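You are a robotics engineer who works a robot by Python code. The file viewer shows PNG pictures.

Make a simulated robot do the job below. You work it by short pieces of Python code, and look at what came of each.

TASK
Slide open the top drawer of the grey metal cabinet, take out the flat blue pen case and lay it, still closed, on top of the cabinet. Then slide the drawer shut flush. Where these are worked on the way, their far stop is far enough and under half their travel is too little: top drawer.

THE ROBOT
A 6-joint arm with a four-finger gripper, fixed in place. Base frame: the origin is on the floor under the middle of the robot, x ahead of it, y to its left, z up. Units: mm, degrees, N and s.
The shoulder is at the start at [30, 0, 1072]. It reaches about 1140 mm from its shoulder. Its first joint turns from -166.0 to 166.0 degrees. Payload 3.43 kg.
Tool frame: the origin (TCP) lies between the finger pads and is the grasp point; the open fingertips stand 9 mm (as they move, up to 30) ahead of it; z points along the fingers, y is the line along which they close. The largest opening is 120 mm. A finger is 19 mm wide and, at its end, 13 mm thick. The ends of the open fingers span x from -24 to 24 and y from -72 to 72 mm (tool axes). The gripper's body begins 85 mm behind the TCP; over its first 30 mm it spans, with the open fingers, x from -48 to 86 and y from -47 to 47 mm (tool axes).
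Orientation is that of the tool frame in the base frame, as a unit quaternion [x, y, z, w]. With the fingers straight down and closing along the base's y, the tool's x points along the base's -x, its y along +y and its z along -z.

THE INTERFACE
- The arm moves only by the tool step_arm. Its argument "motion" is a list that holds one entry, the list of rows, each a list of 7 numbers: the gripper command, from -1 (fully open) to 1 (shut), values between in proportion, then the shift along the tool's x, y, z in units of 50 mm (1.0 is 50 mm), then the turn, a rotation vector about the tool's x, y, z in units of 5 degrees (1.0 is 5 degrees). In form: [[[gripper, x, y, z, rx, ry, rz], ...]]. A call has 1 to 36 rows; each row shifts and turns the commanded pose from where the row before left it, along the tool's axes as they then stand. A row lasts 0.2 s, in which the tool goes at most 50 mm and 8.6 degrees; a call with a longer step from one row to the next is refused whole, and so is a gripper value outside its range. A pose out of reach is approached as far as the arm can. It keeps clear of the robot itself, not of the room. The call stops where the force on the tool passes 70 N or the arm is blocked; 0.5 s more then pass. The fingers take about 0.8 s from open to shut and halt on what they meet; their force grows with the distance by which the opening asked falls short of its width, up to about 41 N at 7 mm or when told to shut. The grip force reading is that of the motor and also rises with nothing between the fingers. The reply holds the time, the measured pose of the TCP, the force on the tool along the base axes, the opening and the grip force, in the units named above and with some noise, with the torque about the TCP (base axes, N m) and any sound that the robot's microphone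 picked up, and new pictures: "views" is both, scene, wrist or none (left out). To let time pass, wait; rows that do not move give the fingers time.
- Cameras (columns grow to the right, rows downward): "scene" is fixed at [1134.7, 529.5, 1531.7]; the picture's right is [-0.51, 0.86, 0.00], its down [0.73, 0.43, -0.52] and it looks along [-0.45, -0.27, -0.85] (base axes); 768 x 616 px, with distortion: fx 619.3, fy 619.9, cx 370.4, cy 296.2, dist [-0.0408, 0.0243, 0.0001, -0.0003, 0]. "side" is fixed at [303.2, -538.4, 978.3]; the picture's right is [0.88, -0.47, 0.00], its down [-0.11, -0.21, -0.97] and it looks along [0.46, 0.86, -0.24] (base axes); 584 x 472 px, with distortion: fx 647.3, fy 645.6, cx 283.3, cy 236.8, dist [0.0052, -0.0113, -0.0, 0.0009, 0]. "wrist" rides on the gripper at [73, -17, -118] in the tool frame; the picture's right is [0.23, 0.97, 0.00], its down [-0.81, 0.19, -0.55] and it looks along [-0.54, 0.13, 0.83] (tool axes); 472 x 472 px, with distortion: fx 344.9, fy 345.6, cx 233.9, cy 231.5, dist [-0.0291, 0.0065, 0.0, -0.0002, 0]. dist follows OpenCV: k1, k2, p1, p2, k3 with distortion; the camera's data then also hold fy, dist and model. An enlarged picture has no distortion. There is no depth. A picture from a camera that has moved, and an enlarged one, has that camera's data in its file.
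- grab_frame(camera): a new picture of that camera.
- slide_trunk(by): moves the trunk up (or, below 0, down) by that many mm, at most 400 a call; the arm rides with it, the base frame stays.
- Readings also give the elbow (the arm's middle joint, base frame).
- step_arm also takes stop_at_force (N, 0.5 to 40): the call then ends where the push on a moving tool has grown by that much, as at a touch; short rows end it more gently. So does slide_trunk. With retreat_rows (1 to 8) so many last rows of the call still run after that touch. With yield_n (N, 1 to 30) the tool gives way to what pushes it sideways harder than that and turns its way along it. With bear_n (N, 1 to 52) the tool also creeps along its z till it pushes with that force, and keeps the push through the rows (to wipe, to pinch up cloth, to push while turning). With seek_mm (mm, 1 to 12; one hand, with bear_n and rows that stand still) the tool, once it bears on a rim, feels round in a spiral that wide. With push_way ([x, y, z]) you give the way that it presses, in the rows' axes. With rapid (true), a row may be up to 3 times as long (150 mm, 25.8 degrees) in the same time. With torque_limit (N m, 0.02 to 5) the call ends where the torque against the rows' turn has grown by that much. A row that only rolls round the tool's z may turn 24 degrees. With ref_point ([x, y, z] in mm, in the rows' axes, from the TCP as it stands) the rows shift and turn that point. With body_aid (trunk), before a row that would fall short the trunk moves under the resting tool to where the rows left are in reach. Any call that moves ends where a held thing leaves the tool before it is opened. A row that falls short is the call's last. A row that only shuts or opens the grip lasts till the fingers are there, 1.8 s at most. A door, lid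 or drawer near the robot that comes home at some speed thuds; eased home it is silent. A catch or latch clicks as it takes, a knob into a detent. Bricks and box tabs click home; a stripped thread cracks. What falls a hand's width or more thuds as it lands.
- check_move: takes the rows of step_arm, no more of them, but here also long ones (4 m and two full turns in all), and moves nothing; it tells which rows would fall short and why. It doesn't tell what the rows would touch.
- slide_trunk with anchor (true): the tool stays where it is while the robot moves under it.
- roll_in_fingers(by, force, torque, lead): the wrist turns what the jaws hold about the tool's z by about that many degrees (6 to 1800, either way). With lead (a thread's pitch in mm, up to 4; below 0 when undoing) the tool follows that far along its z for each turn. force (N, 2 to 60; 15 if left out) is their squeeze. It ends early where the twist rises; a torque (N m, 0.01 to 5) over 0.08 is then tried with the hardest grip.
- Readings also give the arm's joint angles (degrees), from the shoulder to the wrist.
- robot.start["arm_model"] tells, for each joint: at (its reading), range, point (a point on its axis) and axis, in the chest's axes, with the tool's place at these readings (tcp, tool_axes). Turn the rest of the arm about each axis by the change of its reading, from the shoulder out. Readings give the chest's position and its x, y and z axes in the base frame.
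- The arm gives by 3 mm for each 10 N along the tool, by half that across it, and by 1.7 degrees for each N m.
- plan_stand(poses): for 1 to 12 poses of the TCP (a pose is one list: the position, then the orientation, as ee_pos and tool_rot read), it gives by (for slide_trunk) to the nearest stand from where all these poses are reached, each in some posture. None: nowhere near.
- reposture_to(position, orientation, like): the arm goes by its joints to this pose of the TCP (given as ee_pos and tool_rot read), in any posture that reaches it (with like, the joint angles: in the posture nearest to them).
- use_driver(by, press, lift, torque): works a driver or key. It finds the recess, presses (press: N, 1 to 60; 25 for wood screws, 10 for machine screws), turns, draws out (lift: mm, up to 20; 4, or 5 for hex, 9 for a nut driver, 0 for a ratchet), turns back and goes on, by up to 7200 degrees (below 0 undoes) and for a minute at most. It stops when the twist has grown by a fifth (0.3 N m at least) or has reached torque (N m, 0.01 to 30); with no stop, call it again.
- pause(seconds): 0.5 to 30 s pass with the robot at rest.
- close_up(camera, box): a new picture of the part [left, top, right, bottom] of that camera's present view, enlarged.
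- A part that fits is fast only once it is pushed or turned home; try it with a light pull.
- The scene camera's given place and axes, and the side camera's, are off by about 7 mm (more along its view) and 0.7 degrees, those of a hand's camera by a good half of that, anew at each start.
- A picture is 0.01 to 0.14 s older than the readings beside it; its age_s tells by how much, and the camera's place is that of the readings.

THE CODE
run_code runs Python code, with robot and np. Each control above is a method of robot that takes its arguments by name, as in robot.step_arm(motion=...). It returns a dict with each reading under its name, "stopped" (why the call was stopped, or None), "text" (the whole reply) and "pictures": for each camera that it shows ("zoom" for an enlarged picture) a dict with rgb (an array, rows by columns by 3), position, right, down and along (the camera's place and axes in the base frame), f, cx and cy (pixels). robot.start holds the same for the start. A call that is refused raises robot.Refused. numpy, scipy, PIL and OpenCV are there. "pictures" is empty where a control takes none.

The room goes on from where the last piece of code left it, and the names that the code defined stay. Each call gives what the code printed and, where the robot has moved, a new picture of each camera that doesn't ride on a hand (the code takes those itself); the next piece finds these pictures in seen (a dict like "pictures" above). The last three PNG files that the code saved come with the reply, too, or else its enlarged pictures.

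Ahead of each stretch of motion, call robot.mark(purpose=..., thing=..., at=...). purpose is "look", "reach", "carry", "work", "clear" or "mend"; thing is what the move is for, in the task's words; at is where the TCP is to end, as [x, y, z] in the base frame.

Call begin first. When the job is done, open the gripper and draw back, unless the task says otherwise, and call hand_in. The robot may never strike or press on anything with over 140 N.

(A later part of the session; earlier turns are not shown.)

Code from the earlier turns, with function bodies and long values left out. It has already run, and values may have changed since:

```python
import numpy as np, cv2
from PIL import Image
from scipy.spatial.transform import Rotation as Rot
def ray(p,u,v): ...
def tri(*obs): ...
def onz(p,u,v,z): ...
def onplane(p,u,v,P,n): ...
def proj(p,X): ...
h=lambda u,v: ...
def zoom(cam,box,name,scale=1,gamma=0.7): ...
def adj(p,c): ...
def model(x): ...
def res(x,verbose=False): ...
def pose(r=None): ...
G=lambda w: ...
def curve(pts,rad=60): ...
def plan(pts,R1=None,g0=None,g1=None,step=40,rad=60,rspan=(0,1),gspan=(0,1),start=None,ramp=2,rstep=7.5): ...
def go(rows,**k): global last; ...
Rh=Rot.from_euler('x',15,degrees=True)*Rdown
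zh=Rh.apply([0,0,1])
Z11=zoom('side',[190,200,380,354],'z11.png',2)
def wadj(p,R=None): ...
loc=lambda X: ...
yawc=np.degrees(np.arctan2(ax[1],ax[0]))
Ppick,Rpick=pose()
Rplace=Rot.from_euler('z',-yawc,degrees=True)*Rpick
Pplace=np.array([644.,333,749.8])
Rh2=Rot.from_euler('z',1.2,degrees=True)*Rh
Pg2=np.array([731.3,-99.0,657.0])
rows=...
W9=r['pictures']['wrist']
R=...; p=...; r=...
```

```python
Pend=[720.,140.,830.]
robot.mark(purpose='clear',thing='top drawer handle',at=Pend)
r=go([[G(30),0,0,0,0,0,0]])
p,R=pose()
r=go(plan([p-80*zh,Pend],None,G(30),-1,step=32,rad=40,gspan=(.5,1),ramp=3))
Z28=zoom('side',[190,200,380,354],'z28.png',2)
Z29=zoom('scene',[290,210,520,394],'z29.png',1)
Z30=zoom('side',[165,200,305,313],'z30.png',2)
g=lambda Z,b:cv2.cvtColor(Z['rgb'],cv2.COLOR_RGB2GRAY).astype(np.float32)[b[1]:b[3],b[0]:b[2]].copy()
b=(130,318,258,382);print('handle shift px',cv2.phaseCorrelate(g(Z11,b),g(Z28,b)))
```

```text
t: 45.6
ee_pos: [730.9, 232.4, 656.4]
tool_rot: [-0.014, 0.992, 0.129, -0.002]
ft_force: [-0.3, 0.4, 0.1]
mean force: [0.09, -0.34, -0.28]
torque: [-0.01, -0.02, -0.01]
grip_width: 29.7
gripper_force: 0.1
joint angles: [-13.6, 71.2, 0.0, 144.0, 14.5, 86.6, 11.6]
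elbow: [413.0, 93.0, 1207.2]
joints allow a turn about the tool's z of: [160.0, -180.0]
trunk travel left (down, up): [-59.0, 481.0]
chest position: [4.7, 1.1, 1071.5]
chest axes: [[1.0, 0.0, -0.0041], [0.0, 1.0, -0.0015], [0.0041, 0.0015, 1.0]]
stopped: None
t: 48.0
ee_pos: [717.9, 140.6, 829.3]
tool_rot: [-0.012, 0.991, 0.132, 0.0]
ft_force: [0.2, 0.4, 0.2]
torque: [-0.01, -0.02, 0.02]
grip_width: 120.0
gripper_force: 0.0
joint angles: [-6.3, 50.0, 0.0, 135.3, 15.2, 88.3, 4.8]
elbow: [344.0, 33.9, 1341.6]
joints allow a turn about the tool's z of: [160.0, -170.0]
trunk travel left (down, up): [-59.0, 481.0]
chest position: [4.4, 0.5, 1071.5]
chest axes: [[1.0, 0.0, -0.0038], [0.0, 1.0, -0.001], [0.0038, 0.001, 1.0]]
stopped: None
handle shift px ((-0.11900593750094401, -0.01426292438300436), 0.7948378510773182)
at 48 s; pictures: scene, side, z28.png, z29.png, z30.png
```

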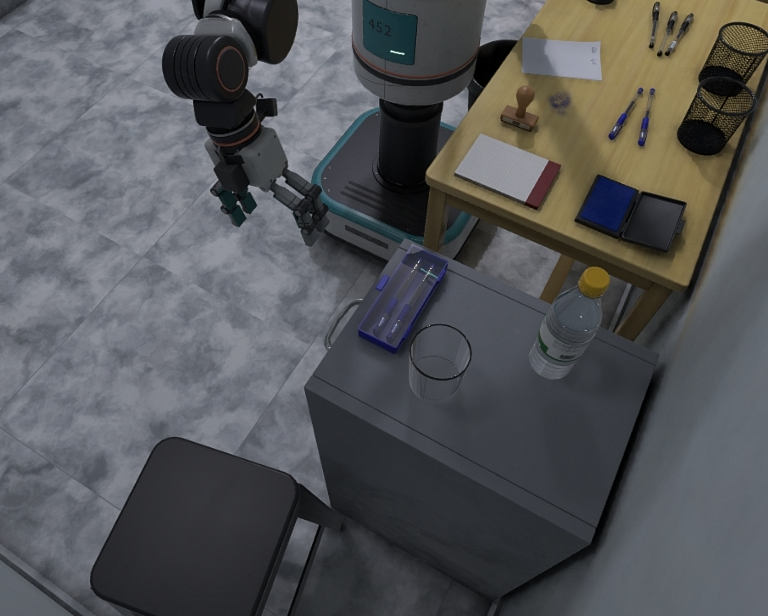

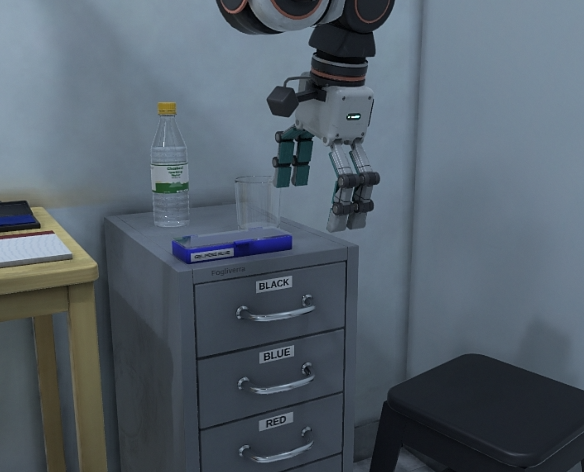

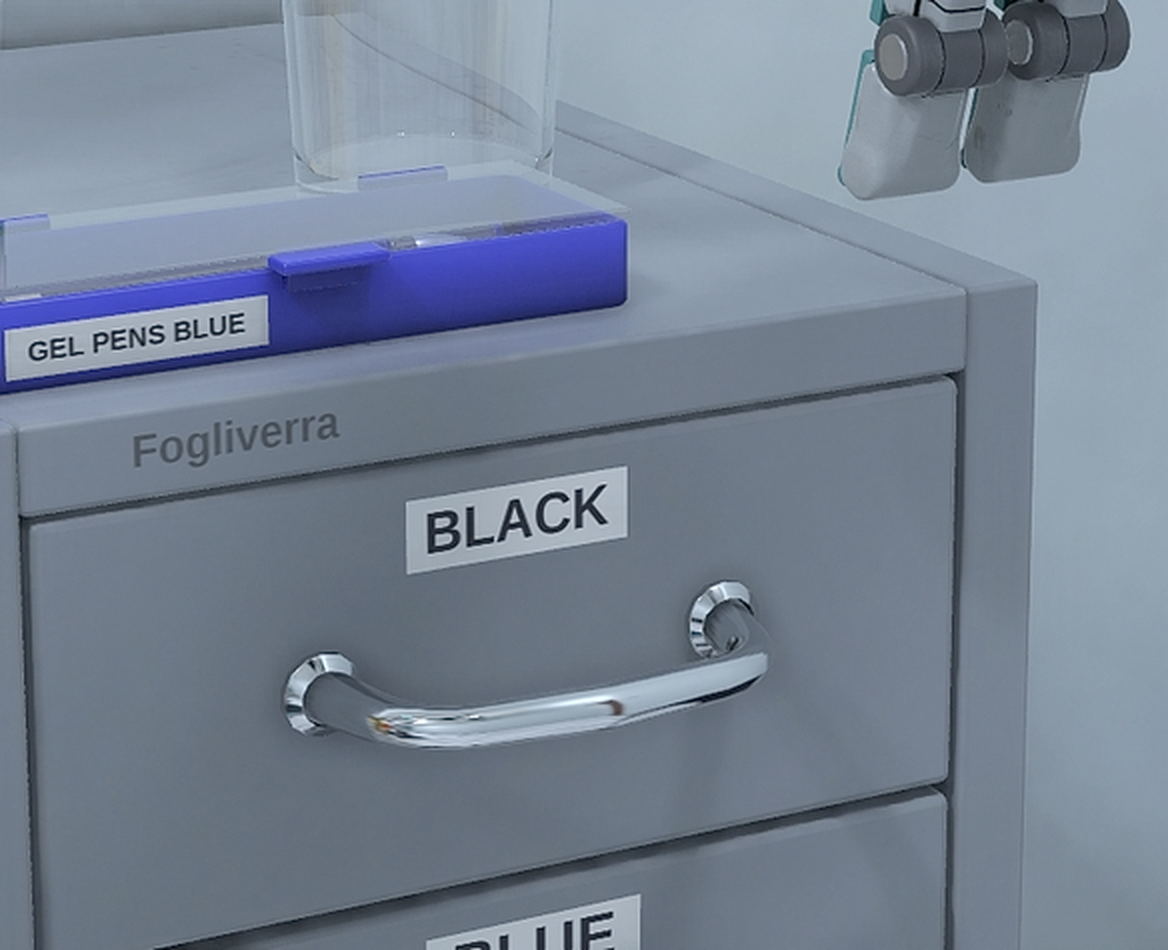

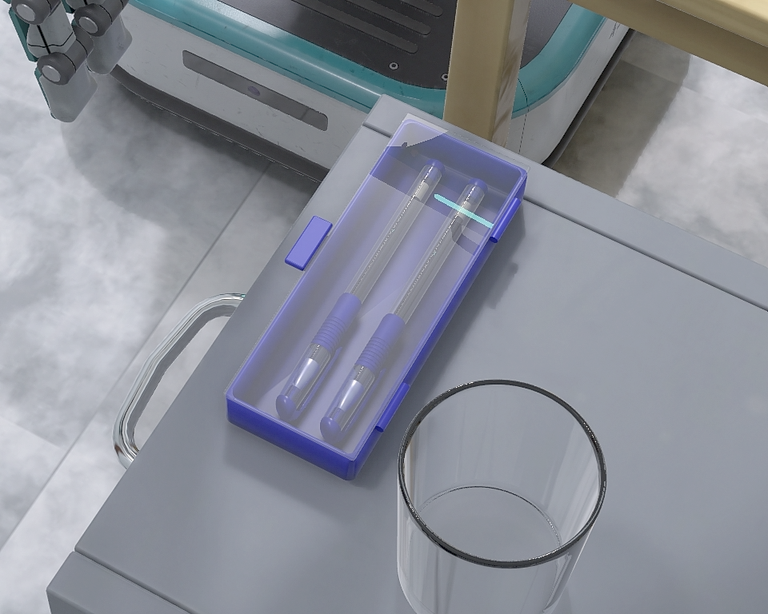

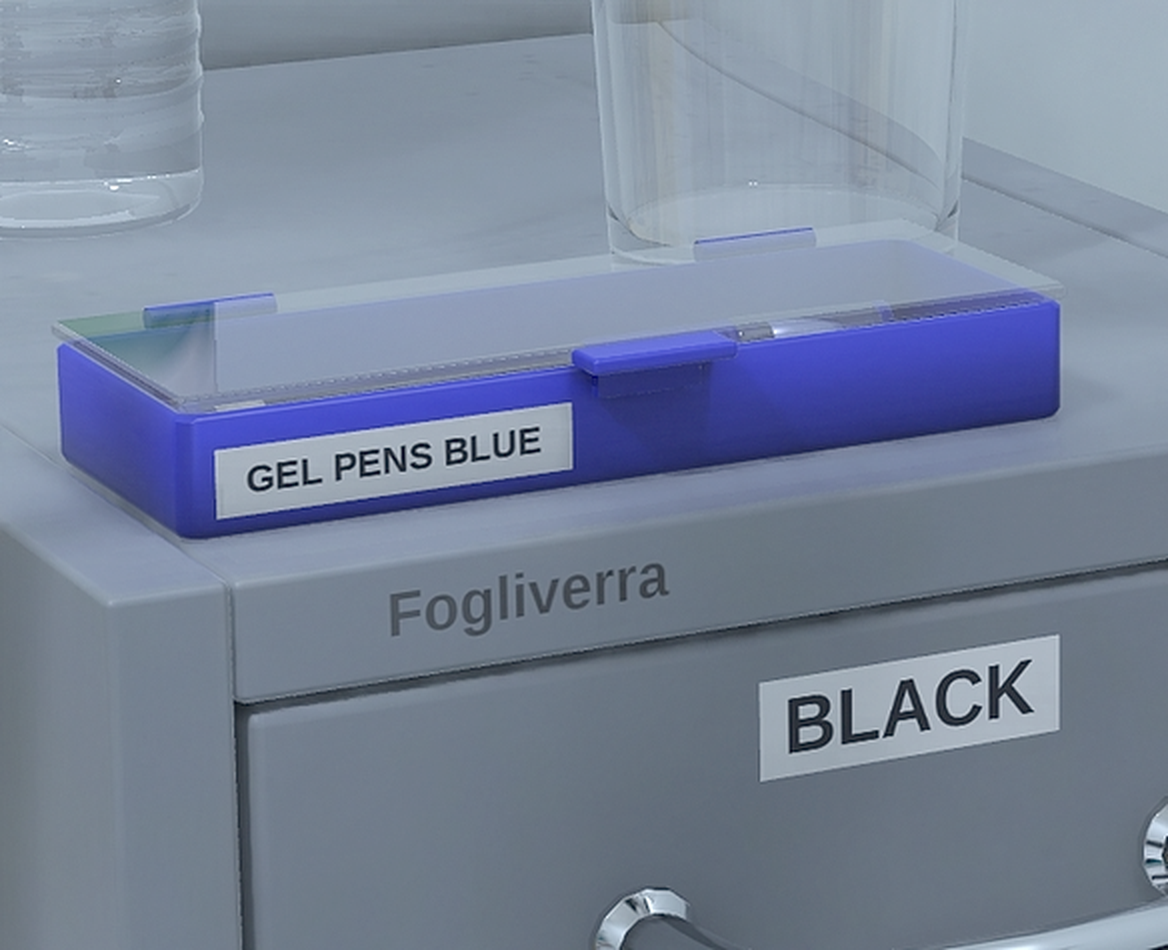

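Request:
hand_in()

```text
Handed in.
```

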